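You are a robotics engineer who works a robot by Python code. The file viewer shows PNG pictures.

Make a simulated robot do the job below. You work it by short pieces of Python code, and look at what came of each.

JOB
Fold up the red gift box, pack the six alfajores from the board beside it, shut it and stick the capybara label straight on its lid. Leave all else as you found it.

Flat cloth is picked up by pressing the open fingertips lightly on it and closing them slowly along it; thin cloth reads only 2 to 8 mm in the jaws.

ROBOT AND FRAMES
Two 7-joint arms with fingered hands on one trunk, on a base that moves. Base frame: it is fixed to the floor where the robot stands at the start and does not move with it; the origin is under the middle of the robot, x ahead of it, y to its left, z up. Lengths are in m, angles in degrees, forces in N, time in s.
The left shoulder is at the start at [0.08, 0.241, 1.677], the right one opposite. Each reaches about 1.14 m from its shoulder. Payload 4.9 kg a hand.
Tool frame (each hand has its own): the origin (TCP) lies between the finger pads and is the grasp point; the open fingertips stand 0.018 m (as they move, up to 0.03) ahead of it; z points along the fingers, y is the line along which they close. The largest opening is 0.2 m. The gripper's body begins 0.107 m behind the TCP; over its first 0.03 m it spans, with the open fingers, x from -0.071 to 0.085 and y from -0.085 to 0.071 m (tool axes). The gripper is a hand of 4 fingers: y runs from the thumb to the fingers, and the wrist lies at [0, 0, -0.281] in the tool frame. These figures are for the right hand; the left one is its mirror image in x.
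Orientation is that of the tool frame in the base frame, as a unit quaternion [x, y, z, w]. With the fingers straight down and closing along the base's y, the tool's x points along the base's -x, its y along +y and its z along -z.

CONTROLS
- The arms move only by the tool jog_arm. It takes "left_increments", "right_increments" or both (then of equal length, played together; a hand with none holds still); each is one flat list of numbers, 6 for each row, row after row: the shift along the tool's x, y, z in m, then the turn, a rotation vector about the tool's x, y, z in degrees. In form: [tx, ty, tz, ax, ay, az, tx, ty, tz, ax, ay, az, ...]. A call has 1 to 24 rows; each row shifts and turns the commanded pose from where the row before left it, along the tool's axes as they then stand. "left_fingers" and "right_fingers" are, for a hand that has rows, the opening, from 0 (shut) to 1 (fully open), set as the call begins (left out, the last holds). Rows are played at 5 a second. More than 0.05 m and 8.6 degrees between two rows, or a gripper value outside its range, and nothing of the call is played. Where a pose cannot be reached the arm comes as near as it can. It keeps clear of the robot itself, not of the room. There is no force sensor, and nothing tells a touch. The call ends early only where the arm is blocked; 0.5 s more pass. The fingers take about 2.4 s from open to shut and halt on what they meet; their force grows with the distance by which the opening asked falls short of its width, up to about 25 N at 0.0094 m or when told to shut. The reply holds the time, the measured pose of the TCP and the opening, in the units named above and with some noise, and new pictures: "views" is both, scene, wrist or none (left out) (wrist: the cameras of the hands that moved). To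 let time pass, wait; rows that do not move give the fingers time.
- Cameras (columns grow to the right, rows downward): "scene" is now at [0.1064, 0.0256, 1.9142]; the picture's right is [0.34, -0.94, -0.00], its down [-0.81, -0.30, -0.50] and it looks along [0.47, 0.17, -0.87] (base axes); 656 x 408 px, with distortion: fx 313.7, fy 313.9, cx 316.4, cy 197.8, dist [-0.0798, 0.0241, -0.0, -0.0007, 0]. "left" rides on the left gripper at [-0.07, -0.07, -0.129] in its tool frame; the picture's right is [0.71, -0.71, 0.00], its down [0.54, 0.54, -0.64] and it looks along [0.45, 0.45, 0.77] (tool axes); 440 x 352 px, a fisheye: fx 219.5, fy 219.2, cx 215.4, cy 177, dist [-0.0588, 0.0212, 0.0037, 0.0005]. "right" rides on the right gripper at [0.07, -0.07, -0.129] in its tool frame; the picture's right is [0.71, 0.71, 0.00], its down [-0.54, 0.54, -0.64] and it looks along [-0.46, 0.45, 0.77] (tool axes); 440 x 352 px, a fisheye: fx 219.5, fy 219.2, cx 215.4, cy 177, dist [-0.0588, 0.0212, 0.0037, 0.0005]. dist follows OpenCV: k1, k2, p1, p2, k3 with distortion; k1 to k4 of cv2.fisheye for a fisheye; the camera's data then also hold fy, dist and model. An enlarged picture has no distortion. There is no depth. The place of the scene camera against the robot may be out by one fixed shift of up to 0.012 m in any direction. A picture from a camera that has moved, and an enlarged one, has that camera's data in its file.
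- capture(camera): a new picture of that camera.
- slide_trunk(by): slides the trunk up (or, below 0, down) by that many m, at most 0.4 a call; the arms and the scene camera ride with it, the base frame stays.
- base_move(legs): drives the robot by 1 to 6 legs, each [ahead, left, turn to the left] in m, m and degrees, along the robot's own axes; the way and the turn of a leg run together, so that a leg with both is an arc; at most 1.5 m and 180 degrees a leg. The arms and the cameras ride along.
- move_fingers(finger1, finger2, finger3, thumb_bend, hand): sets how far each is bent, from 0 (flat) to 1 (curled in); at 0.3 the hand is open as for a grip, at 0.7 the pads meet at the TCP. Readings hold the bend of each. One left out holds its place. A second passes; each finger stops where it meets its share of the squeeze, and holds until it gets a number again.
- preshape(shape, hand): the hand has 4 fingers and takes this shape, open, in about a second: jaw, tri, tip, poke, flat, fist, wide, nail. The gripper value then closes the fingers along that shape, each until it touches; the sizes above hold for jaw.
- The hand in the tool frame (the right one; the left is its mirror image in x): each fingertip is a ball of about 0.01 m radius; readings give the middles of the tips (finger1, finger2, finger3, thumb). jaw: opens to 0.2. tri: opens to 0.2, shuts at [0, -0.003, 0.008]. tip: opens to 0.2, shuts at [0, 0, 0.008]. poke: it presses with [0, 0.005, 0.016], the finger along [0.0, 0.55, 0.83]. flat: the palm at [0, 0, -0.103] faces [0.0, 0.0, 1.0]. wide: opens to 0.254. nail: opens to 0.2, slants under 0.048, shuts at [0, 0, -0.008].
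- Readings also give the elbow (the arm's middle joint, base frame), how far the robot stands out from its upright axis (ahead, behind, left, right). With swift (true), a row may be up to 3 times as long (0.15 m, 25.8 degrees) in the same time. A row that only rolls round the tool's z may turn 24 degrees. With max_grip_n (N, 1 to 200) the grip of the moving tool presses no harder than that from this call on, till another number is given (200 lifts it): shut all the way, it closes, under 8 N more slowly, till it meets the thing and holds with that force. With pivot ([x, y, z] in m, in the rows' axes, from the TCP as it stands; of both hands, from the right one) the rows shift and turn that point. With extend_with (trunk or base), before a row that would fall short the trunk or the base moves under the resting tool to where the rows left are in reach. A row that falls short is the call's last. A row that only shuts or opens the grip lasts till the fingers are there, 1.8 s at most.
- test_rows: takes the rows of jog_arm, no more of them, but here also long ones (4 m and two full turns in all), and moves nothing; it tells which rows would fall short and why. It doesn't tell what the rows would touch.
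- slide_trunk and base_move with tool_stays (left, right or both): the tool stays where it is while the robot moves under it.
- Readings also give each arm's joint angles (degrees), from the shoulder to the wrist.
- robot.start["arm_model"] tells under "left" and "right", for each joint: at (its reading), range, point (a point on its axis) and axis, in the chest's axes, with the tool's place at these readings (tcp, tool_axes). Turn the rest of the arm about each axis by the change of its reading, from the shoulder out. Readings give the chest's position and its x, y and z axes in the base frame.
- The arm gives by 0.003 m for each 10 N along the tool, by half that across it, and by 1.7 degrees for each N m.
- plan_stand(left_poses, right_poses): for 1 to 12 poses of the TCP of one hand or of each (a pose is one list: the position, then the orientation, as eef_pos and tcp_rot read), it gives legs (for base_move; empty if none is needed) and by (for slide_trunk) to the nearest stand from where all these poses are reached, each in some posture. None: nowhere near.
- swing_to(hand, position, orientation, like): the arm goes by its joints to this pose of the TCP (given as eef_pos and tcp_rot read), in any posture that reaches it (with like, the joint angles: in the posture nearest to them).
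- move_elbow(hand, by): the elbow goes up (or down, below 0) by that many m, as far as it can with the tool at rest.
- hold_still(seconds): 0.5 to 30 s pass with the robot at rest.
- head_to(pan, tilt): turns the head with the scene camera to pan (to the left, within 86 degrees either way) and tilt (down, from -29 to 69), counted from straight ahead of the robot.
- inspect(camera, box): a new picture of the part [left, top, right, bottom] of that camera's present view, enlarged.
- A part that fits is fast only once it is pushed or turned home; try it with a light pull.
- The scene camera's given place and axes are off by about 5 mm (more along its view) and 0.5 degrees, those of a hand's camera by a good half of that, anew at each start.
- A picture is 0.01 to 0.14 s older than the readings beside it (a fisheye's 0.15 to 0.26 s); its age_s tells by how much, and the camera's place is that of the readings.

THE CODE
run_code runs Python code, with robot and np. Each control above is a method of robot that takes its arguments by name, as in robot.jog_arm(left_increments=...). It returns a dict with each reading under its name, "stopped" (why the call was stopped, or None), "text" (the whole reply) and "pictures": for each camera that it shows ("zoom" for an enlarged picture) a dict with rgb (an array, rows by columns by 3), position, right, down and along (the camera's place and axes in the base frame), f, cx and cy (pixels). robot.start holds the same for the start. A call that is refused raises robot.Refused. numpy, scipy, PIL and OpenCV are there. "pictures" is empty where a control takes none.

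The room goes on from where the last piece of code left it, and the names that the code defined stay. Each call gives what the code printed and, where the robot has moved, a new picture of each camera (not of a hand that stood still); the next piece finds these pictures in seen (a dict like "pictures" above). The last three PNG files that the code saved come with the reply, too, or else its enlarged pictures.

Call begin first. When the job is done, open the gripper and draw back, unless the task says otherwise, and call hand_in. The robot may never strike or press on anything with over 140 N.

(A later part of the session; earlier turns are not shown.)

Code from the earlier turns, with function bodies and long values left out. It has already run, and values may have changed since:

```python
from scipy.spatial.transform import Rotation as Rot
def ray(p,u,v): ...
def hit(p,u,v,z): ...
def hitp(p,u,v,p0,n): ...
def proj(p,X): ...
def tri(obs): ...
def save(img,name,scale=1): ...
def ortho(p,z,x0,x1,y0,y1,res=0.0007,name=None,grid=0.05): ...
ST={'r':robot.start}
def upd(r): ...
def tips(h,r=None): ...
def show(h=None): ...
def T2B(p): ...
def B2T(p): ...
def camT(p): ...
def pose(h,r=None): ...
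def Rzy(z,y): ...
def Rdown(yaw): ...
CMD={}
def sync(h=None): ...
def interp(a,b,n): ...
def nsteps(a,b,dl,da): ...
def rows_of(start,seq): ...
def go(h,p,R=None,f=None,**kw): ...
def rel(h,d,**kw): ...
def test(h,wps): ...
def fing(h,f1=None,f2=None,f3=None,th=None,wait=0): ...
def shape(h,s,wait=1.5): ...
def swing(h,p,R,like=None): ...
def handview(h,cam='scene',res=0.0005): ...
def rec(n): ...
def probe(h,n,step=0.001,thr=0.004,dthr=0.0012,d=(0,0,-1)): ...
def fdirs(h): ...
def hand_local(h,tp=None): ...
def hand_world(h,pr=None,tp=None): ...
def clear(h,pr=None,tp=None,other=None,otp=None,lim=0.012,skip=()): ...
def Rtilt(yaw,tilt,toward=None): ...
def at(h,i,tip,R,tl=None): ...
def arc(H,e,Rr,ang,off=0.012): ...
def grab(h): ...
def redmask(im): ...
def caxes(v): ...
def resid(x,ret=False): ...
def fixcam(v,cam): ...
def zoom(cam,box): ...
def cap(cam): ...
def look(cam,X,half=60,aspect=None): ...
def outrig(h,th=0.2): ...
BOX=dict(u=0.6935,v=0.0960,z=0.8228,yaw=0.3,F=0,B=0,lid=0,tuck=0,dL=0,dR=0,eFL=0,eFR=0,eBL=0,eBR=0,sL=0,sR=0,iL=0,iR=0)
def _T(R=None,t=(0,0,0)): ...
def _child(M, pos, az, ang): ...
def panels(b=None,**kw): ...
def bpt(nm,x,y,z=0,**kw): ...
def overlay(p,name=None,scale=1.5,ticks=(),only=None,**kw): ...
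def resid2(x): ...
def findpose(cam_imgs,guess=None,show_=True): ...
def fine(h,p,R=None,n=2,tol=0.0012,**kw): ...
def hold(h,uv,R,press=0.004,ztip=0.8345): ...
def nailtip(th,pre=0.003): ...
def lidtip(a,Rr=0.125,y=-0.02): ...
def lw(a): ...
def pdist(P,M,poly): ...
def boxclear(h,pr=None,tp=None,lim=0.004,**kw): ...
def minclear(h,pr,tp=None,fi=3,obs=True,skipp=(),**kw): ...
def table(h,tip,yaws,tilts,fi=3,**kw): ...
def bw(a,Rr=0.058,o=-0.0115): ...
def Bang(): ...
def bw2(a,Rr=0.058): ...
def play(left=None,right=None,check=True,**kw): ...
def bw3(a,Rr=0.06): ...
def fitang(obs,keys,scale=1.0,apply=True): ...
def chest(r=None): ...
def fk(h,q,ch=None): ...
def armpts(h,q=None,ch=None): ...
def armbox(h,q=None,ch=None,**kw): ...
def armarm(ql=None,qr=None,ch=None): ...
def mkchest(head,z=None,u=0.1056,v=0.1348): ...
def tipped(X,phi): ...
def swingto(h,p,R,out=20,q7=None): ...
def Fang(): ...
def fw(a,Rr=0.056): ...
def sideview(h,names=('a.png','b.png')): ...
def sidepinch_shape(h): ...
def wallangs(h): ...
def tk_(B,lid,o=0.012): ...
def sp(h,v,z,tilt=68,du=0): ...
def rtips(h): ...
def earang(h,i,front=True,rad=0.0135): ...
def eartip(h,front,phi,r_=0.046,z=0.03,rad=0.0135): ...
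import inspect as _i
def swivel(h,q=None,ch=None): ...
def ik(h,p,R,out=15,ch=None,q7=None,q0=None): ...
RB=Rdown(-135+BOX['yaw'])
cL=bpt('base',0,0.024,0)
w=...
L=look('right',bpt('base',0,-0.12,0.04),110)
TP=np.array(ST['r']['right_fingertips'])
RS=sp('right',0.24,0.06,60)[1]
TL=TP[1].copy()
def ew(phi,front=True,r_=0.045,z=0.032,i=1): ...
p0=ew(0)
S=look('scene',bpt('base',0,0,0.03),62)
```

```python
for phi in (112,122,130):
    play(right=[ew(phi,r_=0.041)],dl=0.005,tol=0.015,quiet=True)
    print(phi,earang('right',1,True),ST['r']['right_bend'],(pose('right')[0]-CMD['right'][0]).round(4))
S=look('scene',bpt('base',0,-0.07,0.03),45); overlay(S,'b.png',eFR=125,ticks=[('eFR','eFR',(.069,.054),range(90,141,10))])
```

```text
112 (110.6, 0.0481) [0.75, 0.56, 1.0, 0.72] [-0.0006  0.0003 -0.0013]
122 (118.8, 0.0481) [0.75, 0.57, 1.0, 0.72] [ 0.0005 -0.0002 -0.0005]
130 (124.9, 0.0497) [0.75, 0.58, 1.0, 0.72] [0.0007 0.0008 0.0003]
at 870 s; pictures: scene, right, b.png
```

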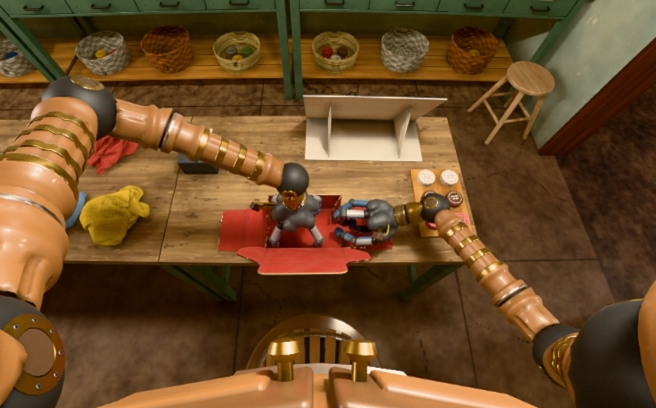

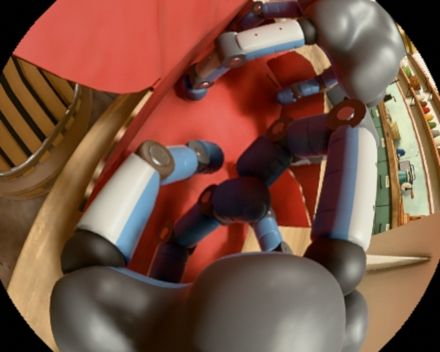

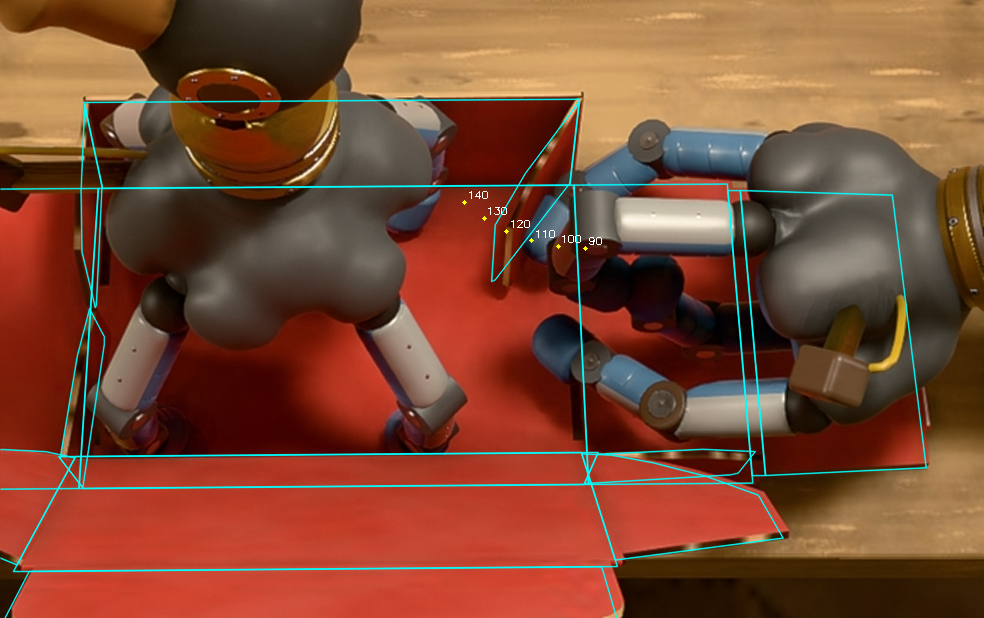

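```python
for phi in (135,140):
    play(right=[ew(phi,r_=0.041)],dl=0.005,tol=0.015,quiet=True)
    print(phi,earang('right',1,True),ST['r']['right_bend'],(pose('right')[0]-CMD['right'][0]).round(4))
S=look('scene',bpt('base',0,-0.07,0.03),45); overlay(S,'a.png',eFR=128,ticks=[('eFR','eFR',(.069,.054),range(90,141,10))])
play(right=[ew(a,r_=0.043) for a in (125,110,95,80)],dl=0.008,tol=0.015,quiet=True)
rel('right',[0,-0.07,0.005],dl=0.02)
S=look('scene',bpt('base',0,-0.07,0.03),45); overlay(S,'b.png',eFR=92,ticks=[('eFR','eFR',(.069,.054),range(70,121,10))])
```

```text
135 (136.9, 0.0371) [0.75, 0.53, 1.0, 0.72] [ 0.0014 -0.     -0.0003]
140 (143.6, 0.0413) [0.75, 0.53, 1.0, 0.72] [-0.0004  0.0009 -0.0013]
right at [ 0.5729 -0.0456  0.8607] err [-0.0003 -0.0013 -0.0014] 0.4 deg
at 875 s; pictures: scene, right, a.png, b.png
```

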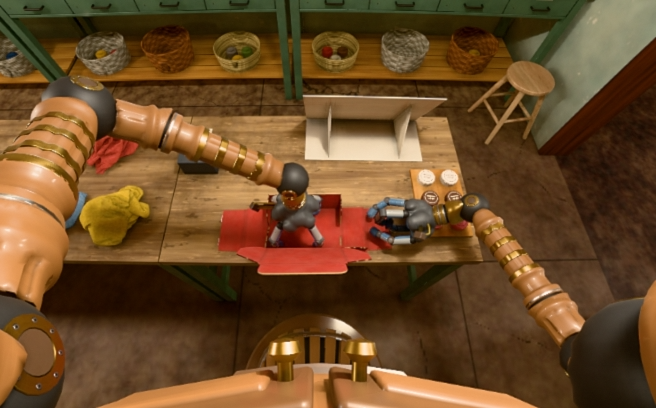

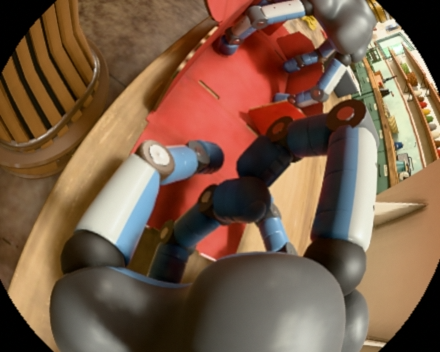

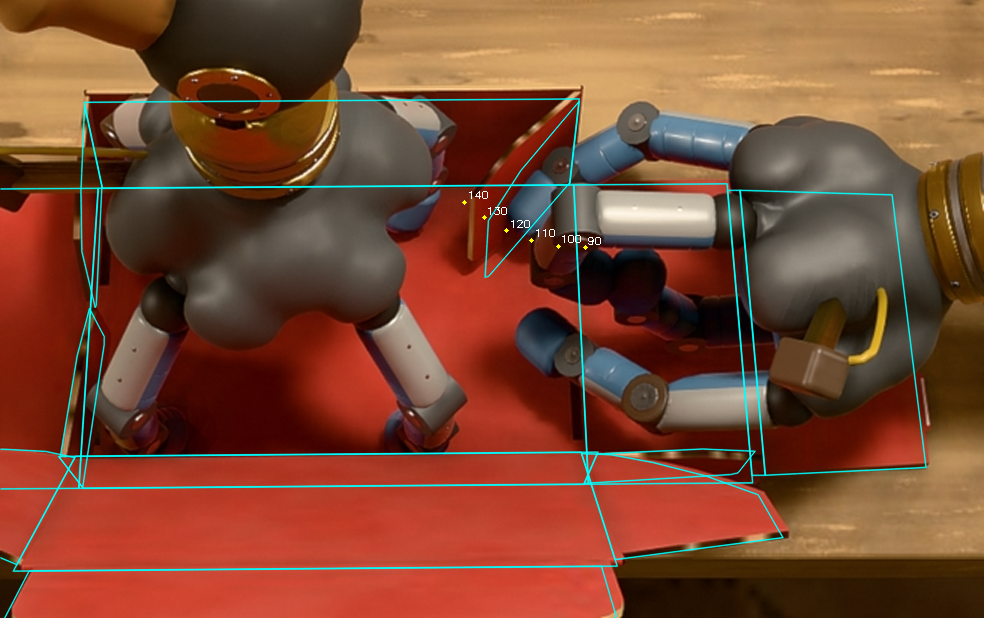

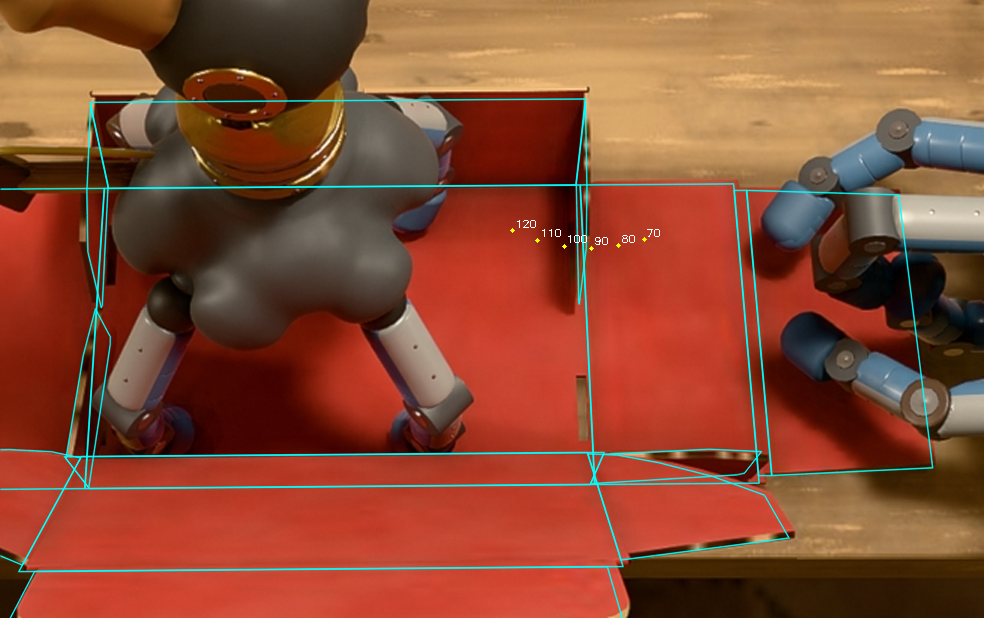

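```python
BOX.update(eFR=90,F=80,eFL=88,eBL=90)
rel('right',[0,-0.02,0.01],quiet=True)
fing('right',f2=0.1,wait=1.5); TP=np.array(ST['r']['right_fingertips']); print(TP); TL=TP[3].copy()
for phi in (-10,0,20,40,60,80,100,115,128,138):
    pr=ew(phi,False,i=3)
    print(phi,boxclear('right',pr,lim=0.006,eBR=max(phi,3)),clear('right',pr))
```

```text
[[ 0.0354 -0.0006 -0.0388]
 [-0.0006  0.1386 -0.0097]
 [ 0.0268 -0.0001 -0.0566]
 [-0.0001 -0.0036  0.0036]]
-10 {'dR:f1': -0.0} {}
0 {'eBR:thT': 0.0} {}
20 {'eBR:thT': -0.002} {}
40 {'eBR:thT': -0.001} {}
60 {'eBR:thT': 0.0} {}
80 {'eBR:thT': 0.001} {}
100 {'eBR:thT': 0.003} {}
115 {'eBR:thT': 0.003} {}
128 {'eBR:thT': 0.004} {}
138 {'eBR:thT': 0.005, 'eBR:th': 0.005} {}
at 878 s; pictures: scene, right
```

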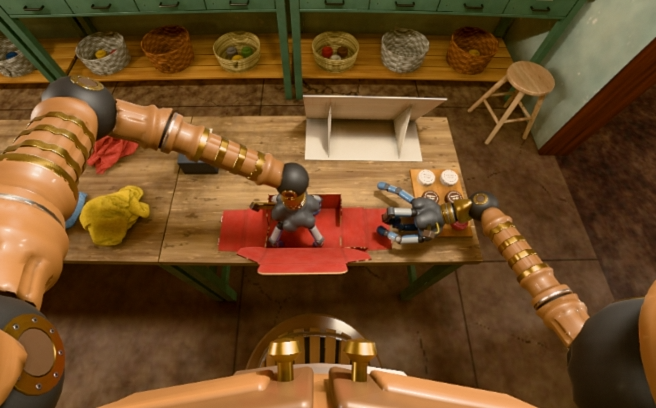

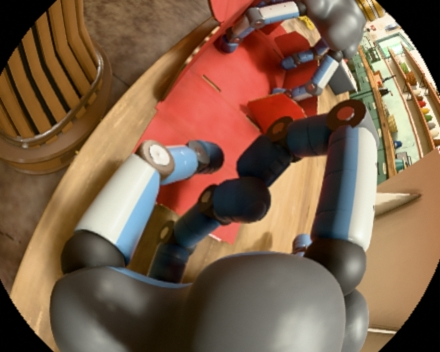

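```python
p0=ew(-6,False,0.052,0.03,3)
play(right=[(p0[0]+[0,-0.05,0.005],RS),p0],dl=0.015)
for phi in (20,40,60,80,100):
    play(right=[ew(a,False,0.045 if a>20 else 0.05,0.03,3) for a in np.arange(phi-10,phi+1,10)],dl=0.008,tol=0.015,quiet=True)
    print(phi,earang('right',3,False),ST['r']['right_bend'],(pose('right')[0]-CMD['right'][0]).round(4))
S=look('scene',bpt('base',0,-0.07,0.03),45); overlay(S,'b.png',eBR=100,ticks=[('eBR','eBR',(.069,-.054),range(70,141,10))])
```

```text
right at [ 0.4968 -0.0014  0.8517] err [-0.001  -0.0007 -0.0012] 0.2 deg
20 (21.8, 0.0552) [0.75, 0.09, 1.0, 0.76] [-0.001   0.0015 -0.0018]
40 (42.8, 0.0567) [0.75, 0.09, 1.0, 0.77] [-0.0004 -0.0002 -0.0007]
60 (59.1, 0.0598) [0.75, 0.09, 1.0, 0.79] [-0.0003  0.0003  0.    ]
80 (76.6, 0.0531) [0.75, 0.09, 1.0, 0.74] [ 0.0003 -0.0006 -0.0001]
100 (117.1, 0.0297) [0.75, 0.09, 1.0, 0.7] [-0.0001 -0.0015 -0.0005]
at 889 s; pictures: scene, right, b.png
```

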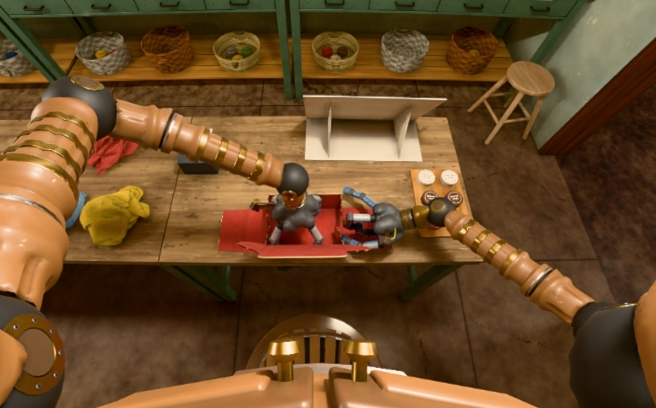

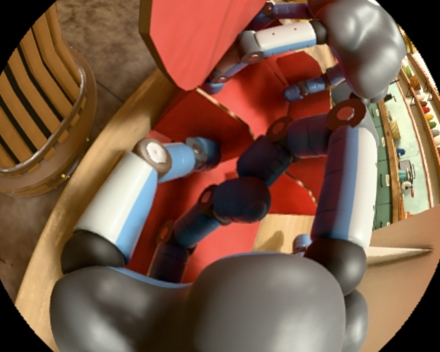

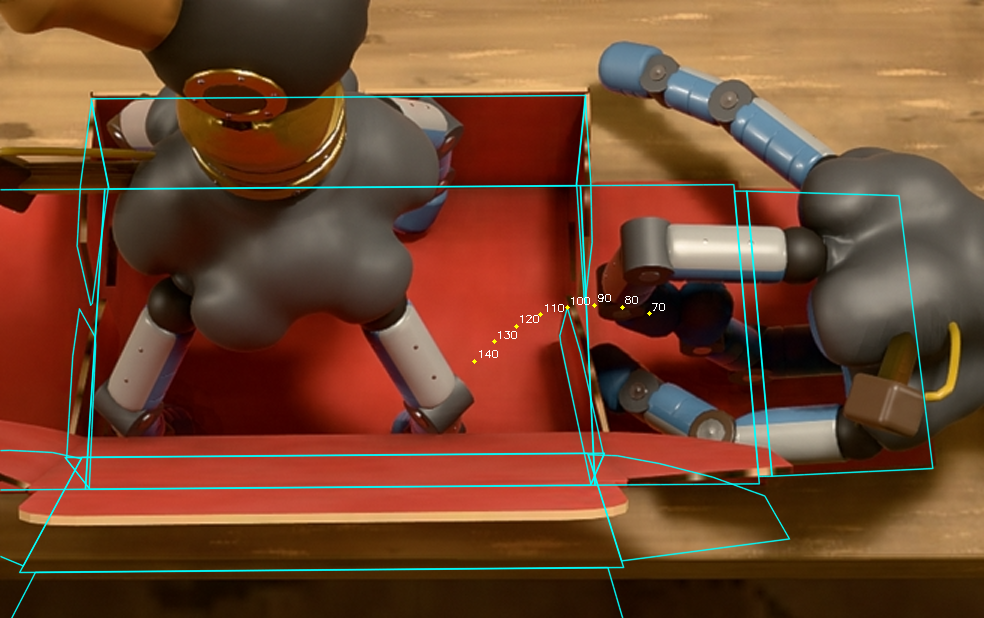

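```python
print(ST['r']['right_fingertips'], tips('right')[3]-bpt('base',0,0,0))
for phi in (108,116,124):
    play(right=[ew(phi,False,0.05,0.03,3)],dl=0.005,tol=0.015,quiet=True)
    print(phi,earang('right',3,False),ST['r']['right_bend'],ST['r']['right_fingertips'][3],(pose('right')[0]-CMD['right'][0]).round(4))
S=look('scene',bpt('base',0,-0.07,0.03),45); overlay(S,'b.png',eBR=120,B=90,ticks=[('eBR','eBR',(.069,-.054),range(70,141,10))])
```

```text
[[0.0354, -0.0006, -0.0388], [-0.0006, 0.1386, -0.0097], [0.0268, -0.0001, -0.0566], [-0.0005, -0.0204, 0.0118]] [-0.043  -0.1132  0.0251]
108 (115.6, 0.044) [0.75, 0.09, 1.0, 0.7] [-0.0004, -0.0117, 0.0084] [-0.     -0.0007 -0.0014]
116 (124.8, 0.0448) [0.75, 0.09, 1.0, 0.7] [0.0008, -0.0113, 0.0072] [-0.0004 -0.0001  0.0005]
124 (125.9, 0.05) [0.75, 0.09, 1.0, 0.7] [0.0002, -0.0057, 0.0034] [-0.      0.0005  0.    ]
at 894 s; pictures: scene, right, b.png
```

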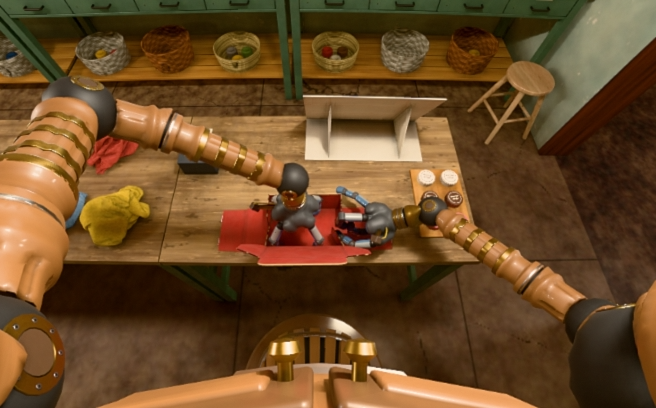

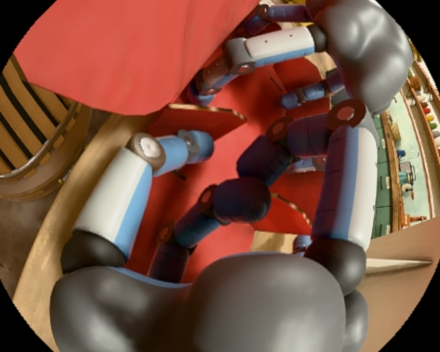

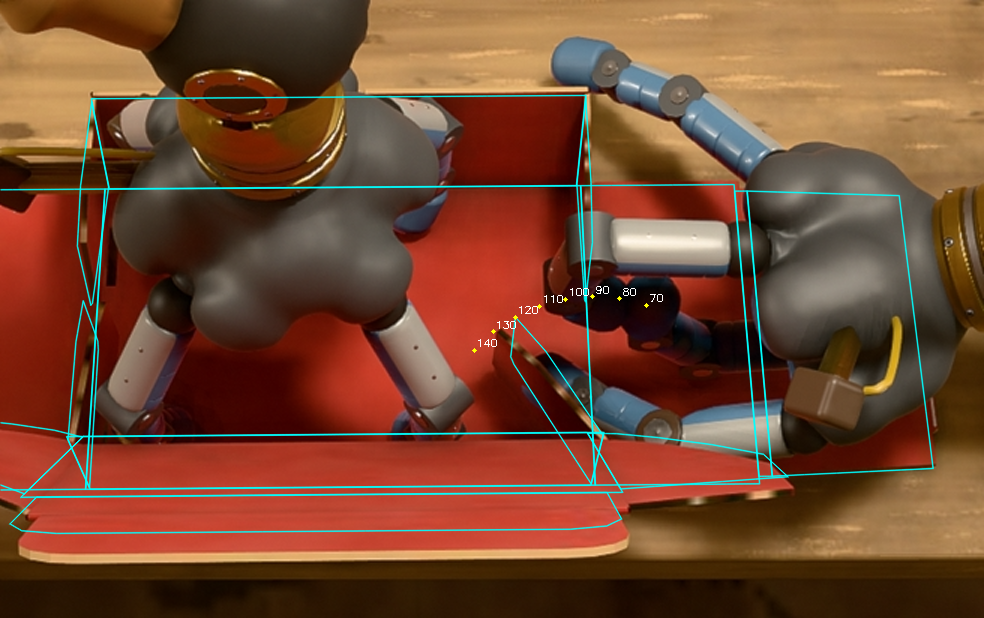

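```python
play(right=[ew(129,False,0.048,0.03,3)],dl=0.005,tol=0.015,quiet=True)
print(earang('right',3,False),ST['r']['right_bend'],ST['r']['right_fingertips'][3])
play(right=[ew(a,False,0.048,0.03,3) for a in (115,100,85,70)],dl=0.008,tol=0.015,quiet=True)
rel('right',[0.01,-0.08,0.02],dl=0.02)
S=look('scene',bpt('base',0,0,0.03),55); overlay(S,'b.png',eBR=92,B=85,ticks=[('eBR','eBR',(.069,-.054),range(70,121,10))])
save(S['rgb'],'a.png',1.5)
```

```text
(121.4, 0.054) [0.75, 0.09, 1.0, 0.75] [-0.0004, 0.0022, -0.001]
right at [ 0.5661 -0.0586  0.8709] err [-0.0007 -0.     -0.002 ] 0.3 deg
at 900 s; pictures: scene, right, b.png, a.png
```

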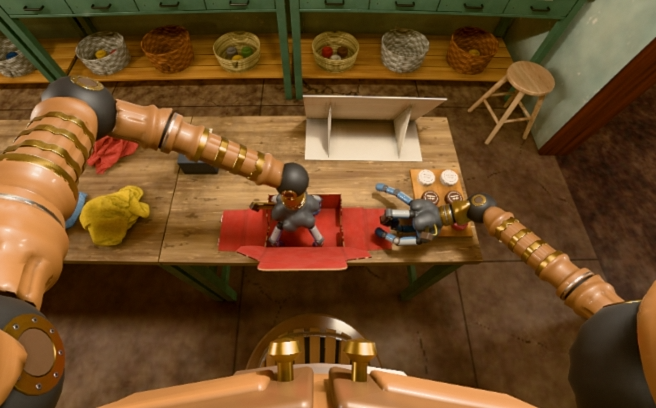

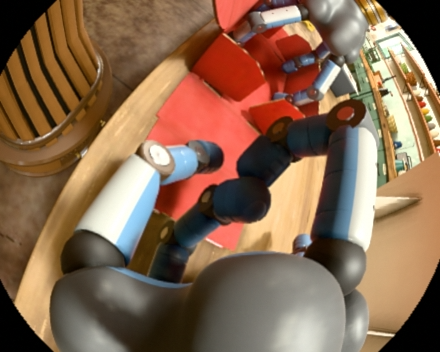

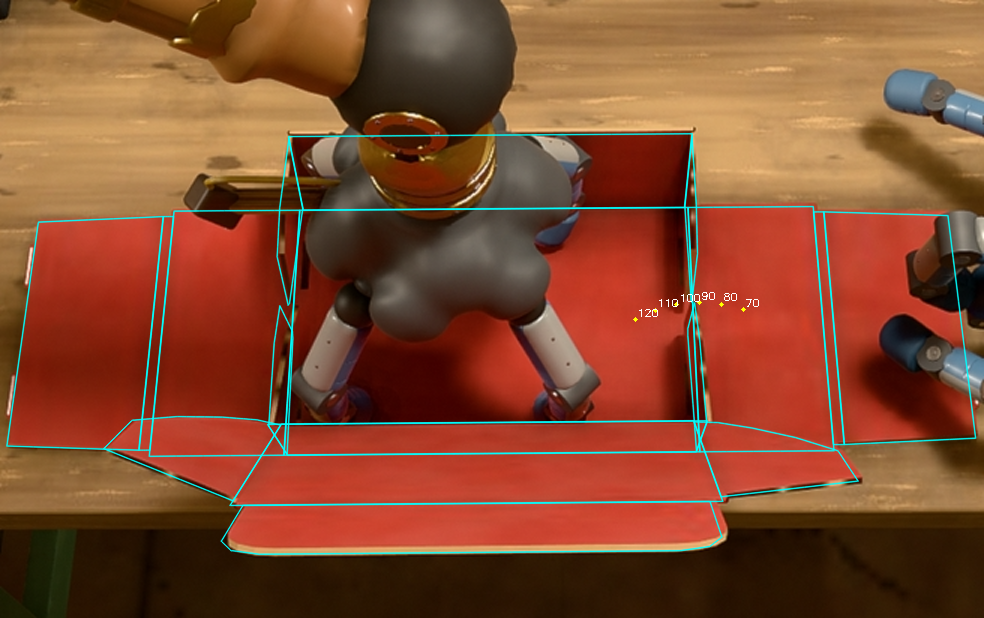

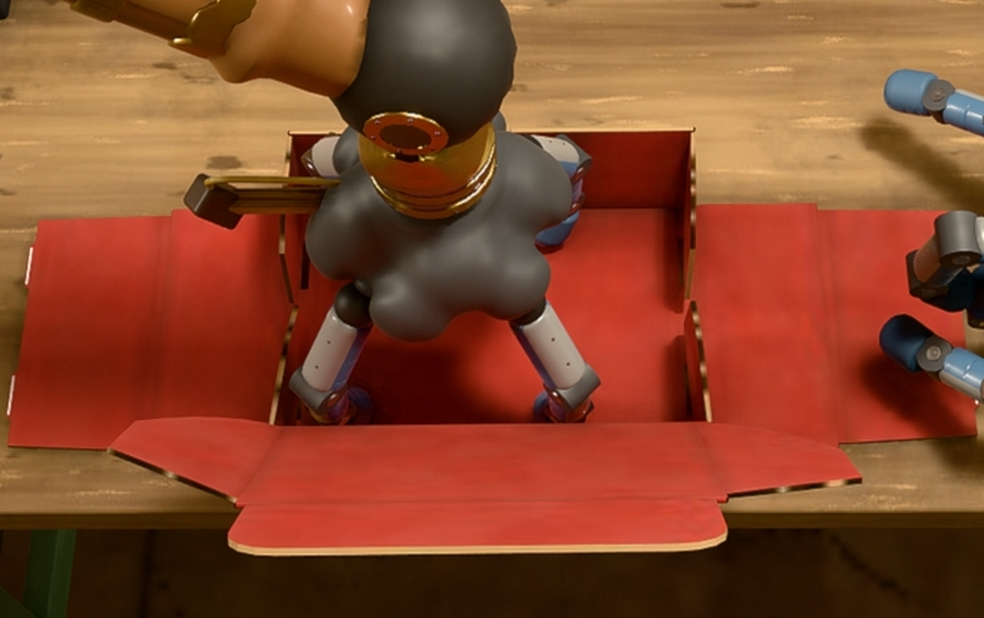

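```python
BOX.update(eBR=92,B=85,F=79,eFL=90,eFR=90,eBL=90)
rel('left',[0,0,0.012],dl=0.003,tol=0.02)
fing('left',0.6,0.6,0.6,0.6,wait=0.8)
go('left',[cL[0]+0.005,cL[1],0.93],dl=0.02)
shape('left','jaw',0.5)
go('left',bpt('base',0.083,0.055,0.115),f=0.2,dl=0.02); upd(robot.hold_still(seconds=1.5))
print(ST['r']['left_fingertips'],ST['r']['left_bend'])
S=look('scene',bpt('base',0,0,0.03),55); L=cap('left')
overlay(S,'a.png'); overlay(L,'b.png',2.2)
for z in (0.08,0.065,0.052): print(z,boxclear('left',(bpt('base',0.083,0.055,z),RB),lim=0.008))
```

```text
left at [0.5844 0.1917 0.8493] err [0.0008 0.0012 0.0003] 0.5 deg
left at [0.5911 0.1895 0.9306] err [ 0.0014 -0.001   0.0006] 0.5 deg
left at [0.6686 0.2211 0.9372] err [ 0.0014 -0.0017  0.0012] 0.5 deg
[[-0.0286, -0.0002, 0.008], [0.0, 0.0298, 0.0082], [0.029, 0.0005, 0.008], [-0.0008, -0.029, 0.0085]] [0.62, 0.62, 0.63, 0.62]
0.08 {'F:thT': 0.004, 'F:f3T': 0.004}
0.065 {'F:thT': 0.006, 'F:f3T': 0.006}
0.052 {'eFL:f1': 0.008}
at 910 s; pictures: scene, left, a.png, b.png
```

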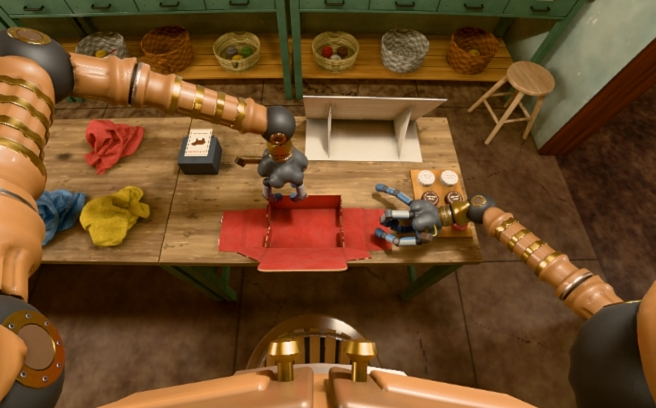

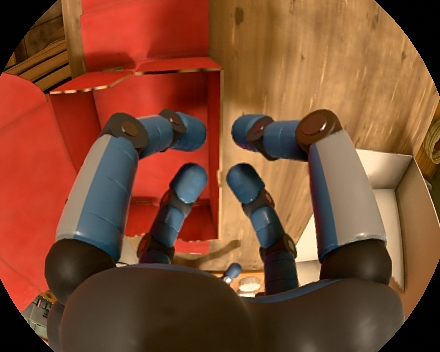

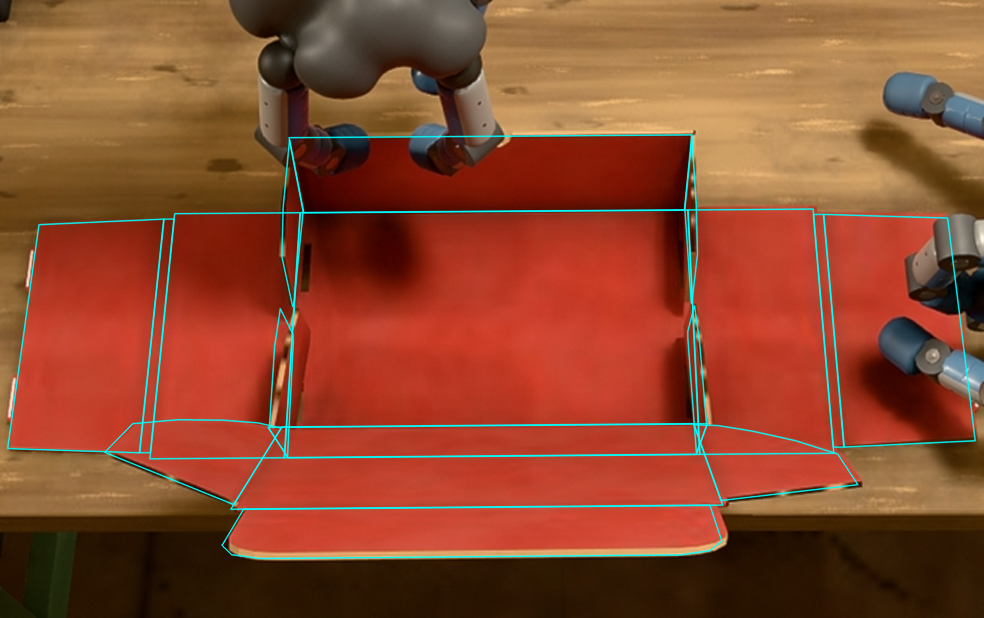

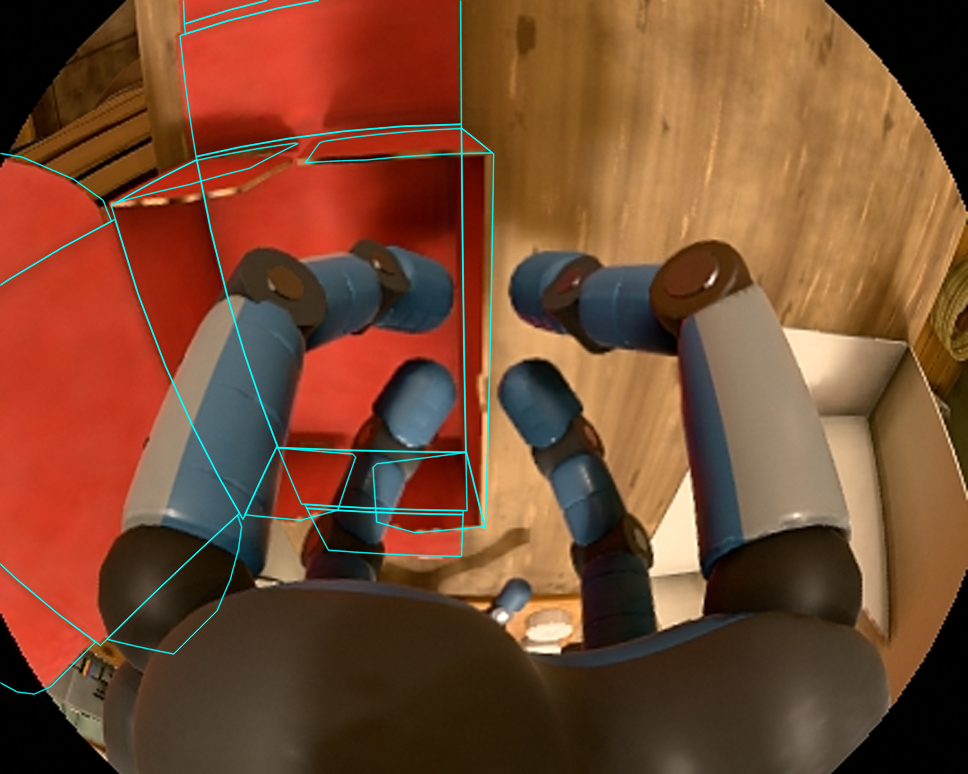

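```python
BOX['F']=81; BOX['eBL']=97
go('left',bpt('base',0.084,0.055,0.07),dl=0.015,quiet=True)
fine('left',bpt('base',0.080,0.055,0.05),dl=0.01)
go('left',CMD['left'][0],f=0.0,grip=14); upd(robot.hold_still(seconds=1.0))
show('left'); print(tips('left')-bpt('base',0,0,0))
S=look('scene',bpt('base',0,0,0.03),55); L=cap('left')
overlay(S,'a.png'); overlay(L,'b.png',2.2)
```

```text
left fine err [-0.0007  0.0007  0.0004]
left at [0.6634 0.2236 0.8712] err [-0.0008  0.0008  0.0002] 0.5 deg
left p [0.6633 0.2235 0.8713] z [-0.003  0.005 -1.   ] y [-0.7   -0.714 -0.002] gap 0.0081 bend [0.7, 0.7, 0.7, 0.68] q [28.2, 77.7, -127.6, 99.8, 68.1, -56.9, -51.8]
[[0.0703 0.0663 0.0435]
 [0.0703 0.0498 0.0428]
 [0.0862 0.0497 0.0436]
 [0.0879 0.0659 0.0429]]
at 915 s; pictures: scene, left, a.png, b.png
```

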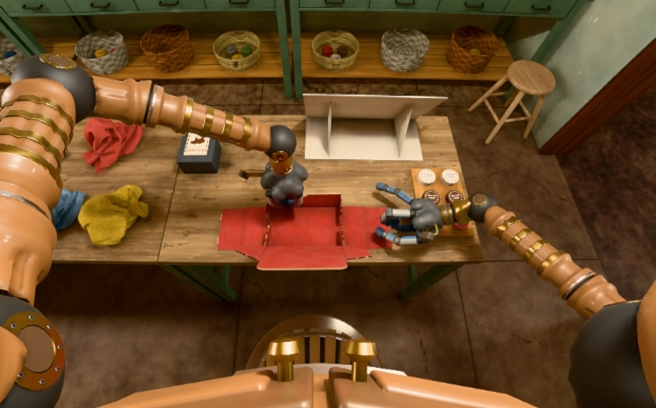

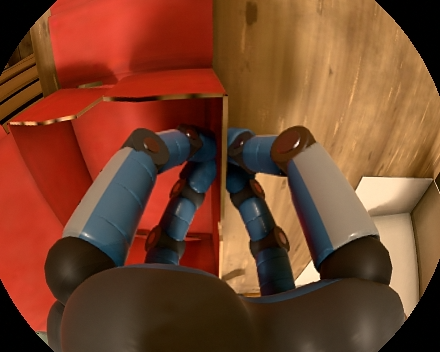

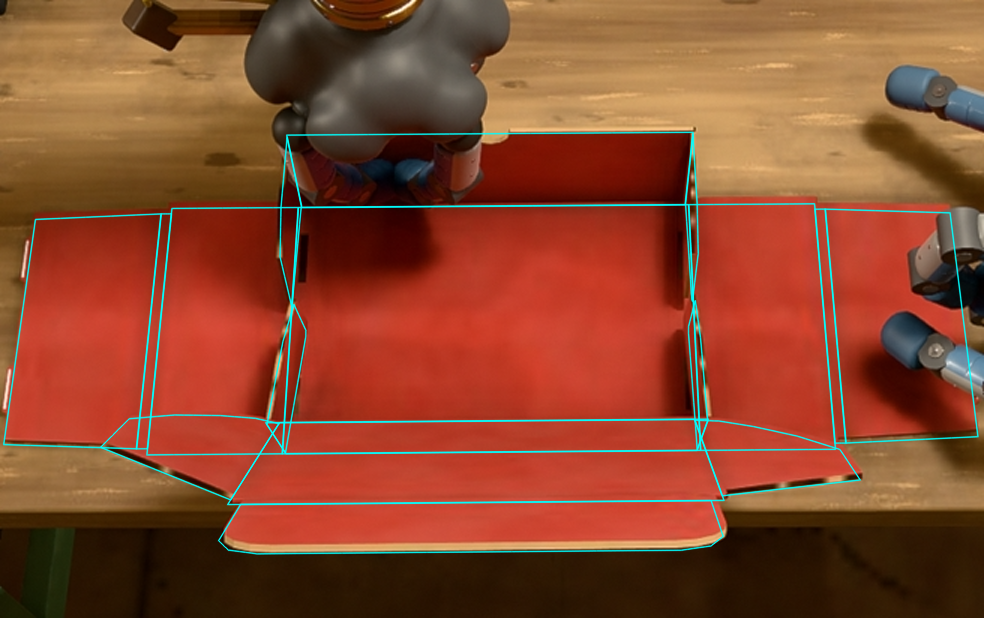

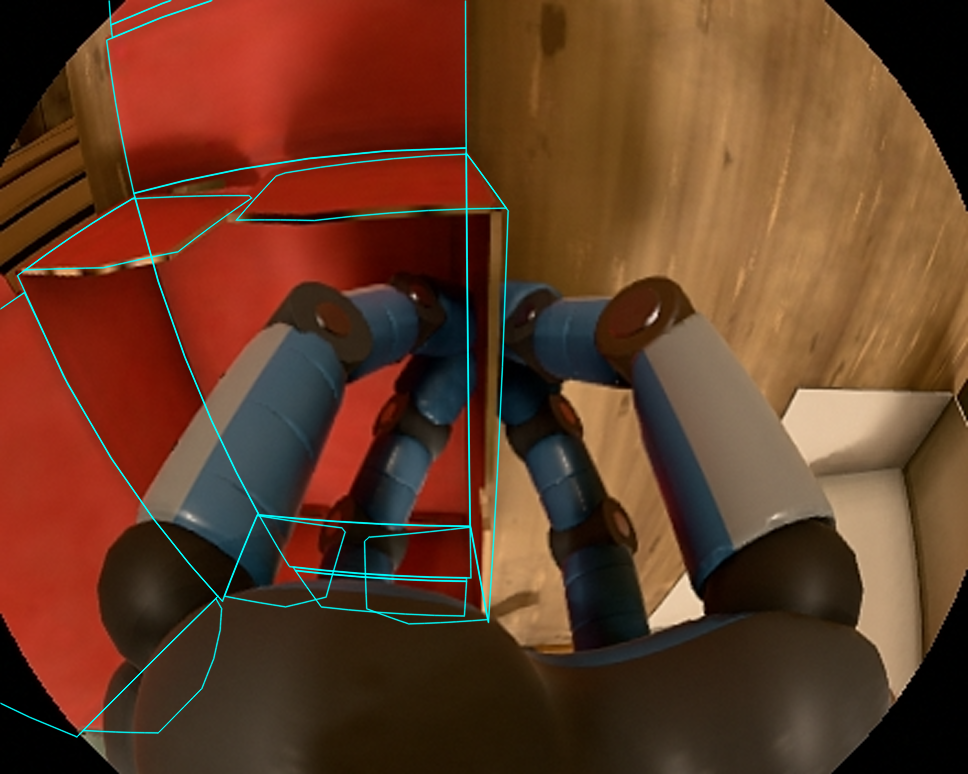

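```python
go('right',[0.60,-0.10,0.95],dl=0.03)
shape('right','jaw',1.5); fing('right',0.55,0.35,0.55,0.3,wait=1.0)
TP=np.array(ST['r']['right_fingertips']); print(TP)
P,Rd,N=hand_local('right'); print(P[36:48].round(3))
for tilt in (50,60,65,70,75):
    R=Rot.from_euler('z',BOX['yaw'],degrees=True)*Rtilt(90,tilt,toward=90)
    for v in (-0.285,-0.24):
        pr=at('right',3,bpt('base',0.0375,v,0.0125),R)
        W,Rd,N=hand_world('right',pr)
        q,e,ea=ik('right',pr[0],R,out=45,q7=-100)
        print(tilt,v,clear('right',pr,lim=0.02),q.round(0),round(e,4))
    print('   thumb z',(W[36:48,2]-0.82).round(3),'v',(W[36:48,1]-W[47,1]).round(3))
```

```text
right at [ 0.599  -0.1032  0.949 ] err [-0.001  -0.0032 -0.001 ] 0.3 deg
[[ 0.0496  0.      0.0091]
 [-0.0001  0.0981  0.0083]
 [-0.0496 -0.0001  0.0083]
 [ 0.     -0.1158  0.0075]]
[[ 0.    -0.067 -0.099]
 [ 0.    -0.077 -0.087]
 [ 0.    -0.087 -0.074]
 [ 0.    -0.097 -0.061]
 [ 0.    -0.101 -0.051]
 [ 0.    -0.105 -0.041]
 [ 0.    -0.108 -0.031]
 [ 0.    -0.112 -0.02 ]
 [ 0.    -0.113 -0.013]
 [ 0.    -0.114 -0.006]
 [ 0.    -0.115  0.001]
 [ 0.    -0.116  0.008]]
50 -0.285 {'table:th': 0.002} [  90.   33. -101.   98.   81.  -80.  -81.] 0.0
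50 -0.24 {'table:th': 0.002} [  87.   33. -104.  100.   80.  -76.  -77.] 0.0
   thumb z [0.119 0.104 0.088 0.072 0.063 0.053 0.044 0.035 0.029 0.024 0.019 0.013] v [-0.051 -0.047 -0.044 -0.041 -0.035 -0.03  -0.024 -0.019 -0.014 -0.009 -0.005  0.   ]
60 -0.285 {'table:th': 0.002} [ 91.  32. -98.  92.  92. -83. -89.] 0.0
60 -0.24 {'table:th': 0.002} [  89.   32. -102.   94.   91.  -78.  -86.] 0.0
   thumb z [0.109 0.094 0.079 0.064 0.056 0.047 0.039 0.031 0.027 0.022 0.018 0.013] v [-0.068 -0.062 -0.056 -0.05  -0.043 -0.036 -0.029 -0.022 -0.017 -0.011 -0.006  0.   ]
65 -0.285 {'table:th': 0.002} [ 90.  32. -97.  88.  97. -85. -94.] 0.0
65 -0.24 {'table:th': 0.002} [  90.   32. -101.   91.   96.  -80.  -91.] 0.0
   thumb z [0.103 0.088 0.074 0.059 0.052 0.044 0.037 0.029 0.025 0.021 0.017 0.013] v [-0.076 -0.069 -0.062 -0.054 -0.047 -0.039 -0.031 -0.024 -0.018 -0.012 -0.006  0.   ]
70 -0.285 {'table:th': 0.002, 'board:th': 0.016} [ 89.  31. -94.  83. 102. -87. -97.] 0.0
70 -0.24 {'table:th': 0.002} [ 89.  31. -99.  87. 101. -82. -95.] 0.0
   thumb z [0.096 0.082 0.068 0.054 0.047 0.041 0.034 0.027 0.024 0.02  0.017 0.013] v [-0.084 -0.075 -0.067 -0.058 -0.05  -0.042 -0.033 -0.025 -0.019 -0.012 -0.006  0.   ]
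75 -0.285 {'table:th': 0.002, 'board:th': 0.01} [  87.   31.  -92.   79.  106.  -90. -101.] 0.0
75 -0.24 {'table:th': 0.002} [ 88.  30. -97.  82. 106. -85. -99.] 0.0
   thumb z [0.088 0.075 0.062 0.049 0.043 0.037 0.031 0.025 0.022 0.019 0.016 0.013] v [-0.091 -0.081 -0.071 -0.062 -0.053 -0.044 -0.035 -0.026 -0.019 -0.013 -0.006  0.   ]
at 922 s; pictures: scene, right
```

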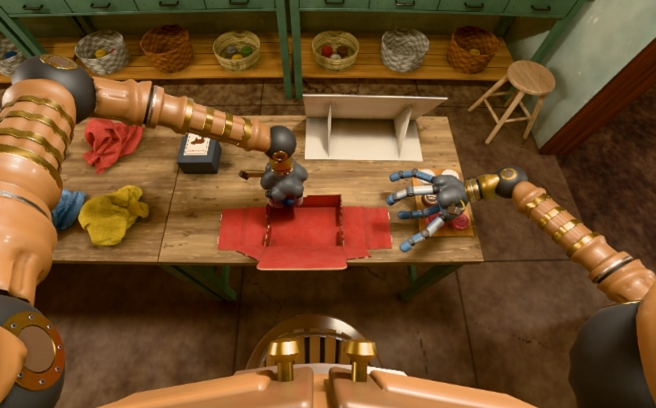

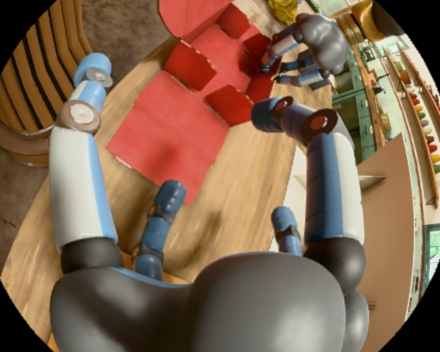

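```python
fing('right',0.58,0.58,0.58,None,wait=0.5)
TLs=np.array(ST['r']['right_fingertips'][3])
RSc=Rot.from_euler('z',BOX['yaw'],degrees=True)*Rtilt(90,68,toward=90)
sc=lambda v,z,u=0.0375: at('right',3,bpt('base',u,v,z),RSc,tl=TLs)
w=[(np.array([0.61,-0.09,0.99]),RS),sc(-0.292,0.07),sc(-0.292,0.025)]
test('right',w)
play(right=w,dl=0.02,da=8)
PF=CMD['left'][0].copy()
tipc=lambda phi: tipped(PF-[0,0,0.008],phi)+[0,0,0.008]
play(left=[(tipc(a),RB) for a in (4,8,12)],dl=0.006)
Rr=cap('right'); S=look('scene',bpt('base',0,0,0.03),55); save(S['rgb'],'a.png',1.5); save(Rr['rgb'],'b.png',2)
```

```text
every row is in reach
right fingertips at the last pose, as now bent (base frame): [[0.566, -0.161, 0.952], [0.61, -0.151, 0.991], [0.65, -0.172, 0.952], [0.603, -0.211, 0.845]]
right at [ 0.6265 -0.0894  0.9549] err [ 0.     -0.001  -0.0013] 0.4 deg
left at [0.6523 0.2228 0.9012] err [ 0.0003  0.0002 -0.001 ] 0.4 deg
at 929 s; pictures: scene, right, left, a.png, b.png
```

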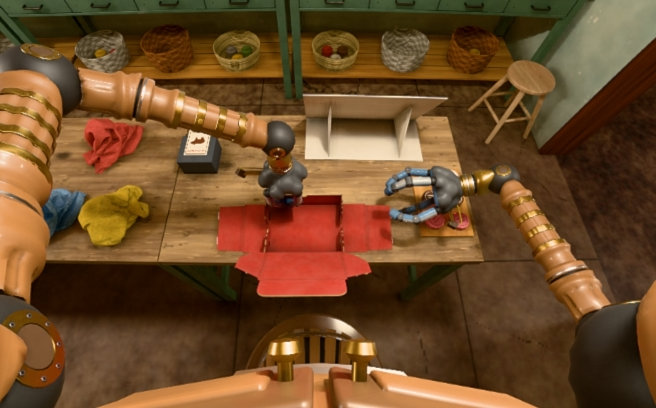

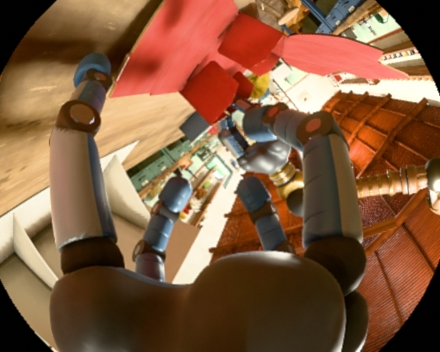

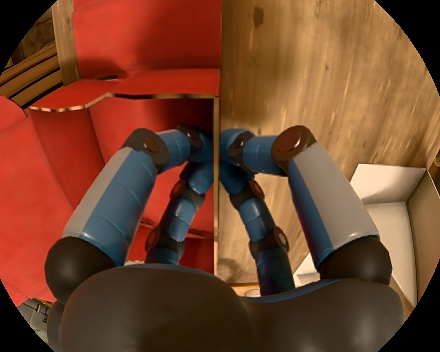

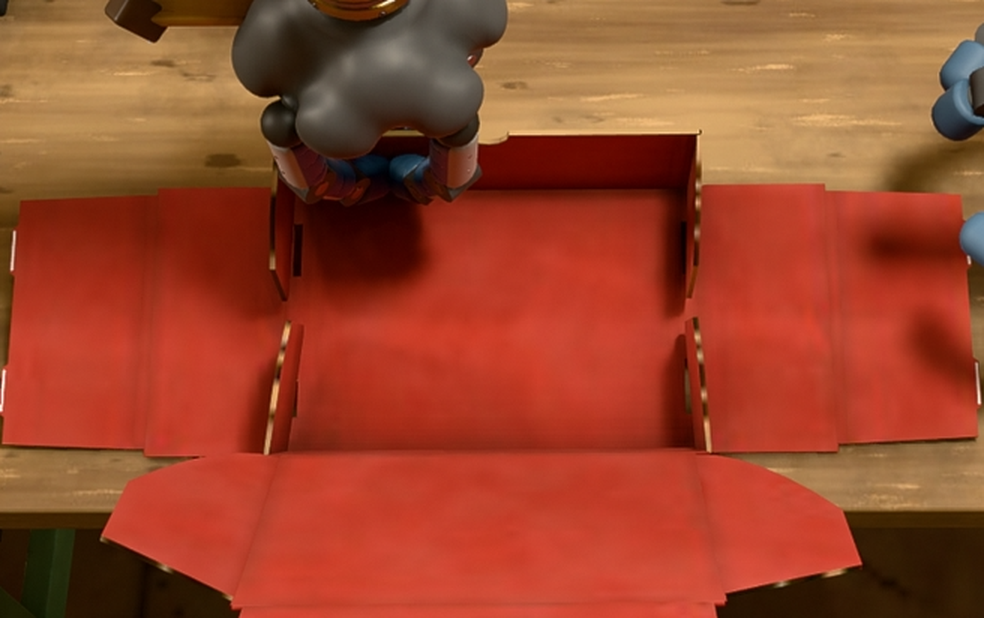

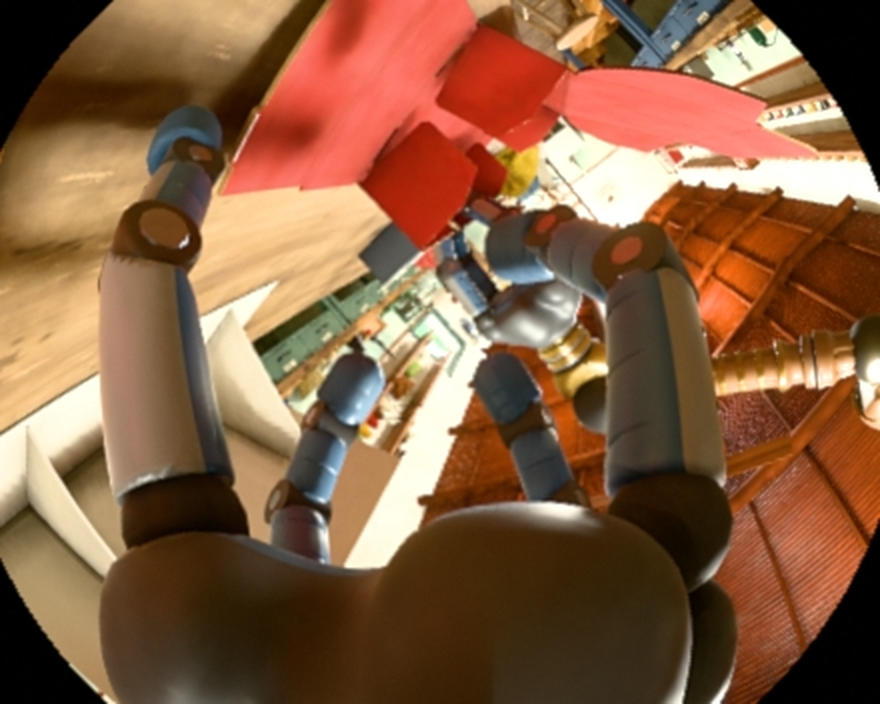

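```python
src=_i.getsource(panels).replace("    rect=lambda","    if b.get('pitch',0): M=M@_T(None,[-.0745,0,0])@_T(Rot.from_euler('y',-b['pitch'],degrees=True).as_matrix(),[0,0,0])@_T(None,[.0745,0,0])\n    rect=lambda")
exec(src); BOX['pitch']=0
def Rp(a): 
    ax=Rot.from_euler('z',BOX['yaw'],degrees=True).apply([0,-1,0]); return Rot.from_rotvec(ax*np.radians(a))
def tipF(PF,R0,phi,rot):
    t=PF+R0.apply([0,0,0.008]); R=Rp(rot)*R0; return (tipped(t,phi)-R.apply([0,0,0.008]),R)
play(left=[tipF(PF,RB,a,a-12) for a in (15,18,22)],dl=0.006)
Rr=look('right',bpt('base',0.02,-0.26,0.03),90); S=cap('scene')
overlay(Rr,'b.png',1.5,pitch=22); overlay(look('scene',bpt('base',-0.04,0,0.03),70),'a.png',1.5,pitch=22)
```

```text
left at [0.6354 0.224  0.9262] err [-0.0003  0.0017  0.0005] 0.4 deg
at 930 s; pictures: scene, left, b.png, a.png
```

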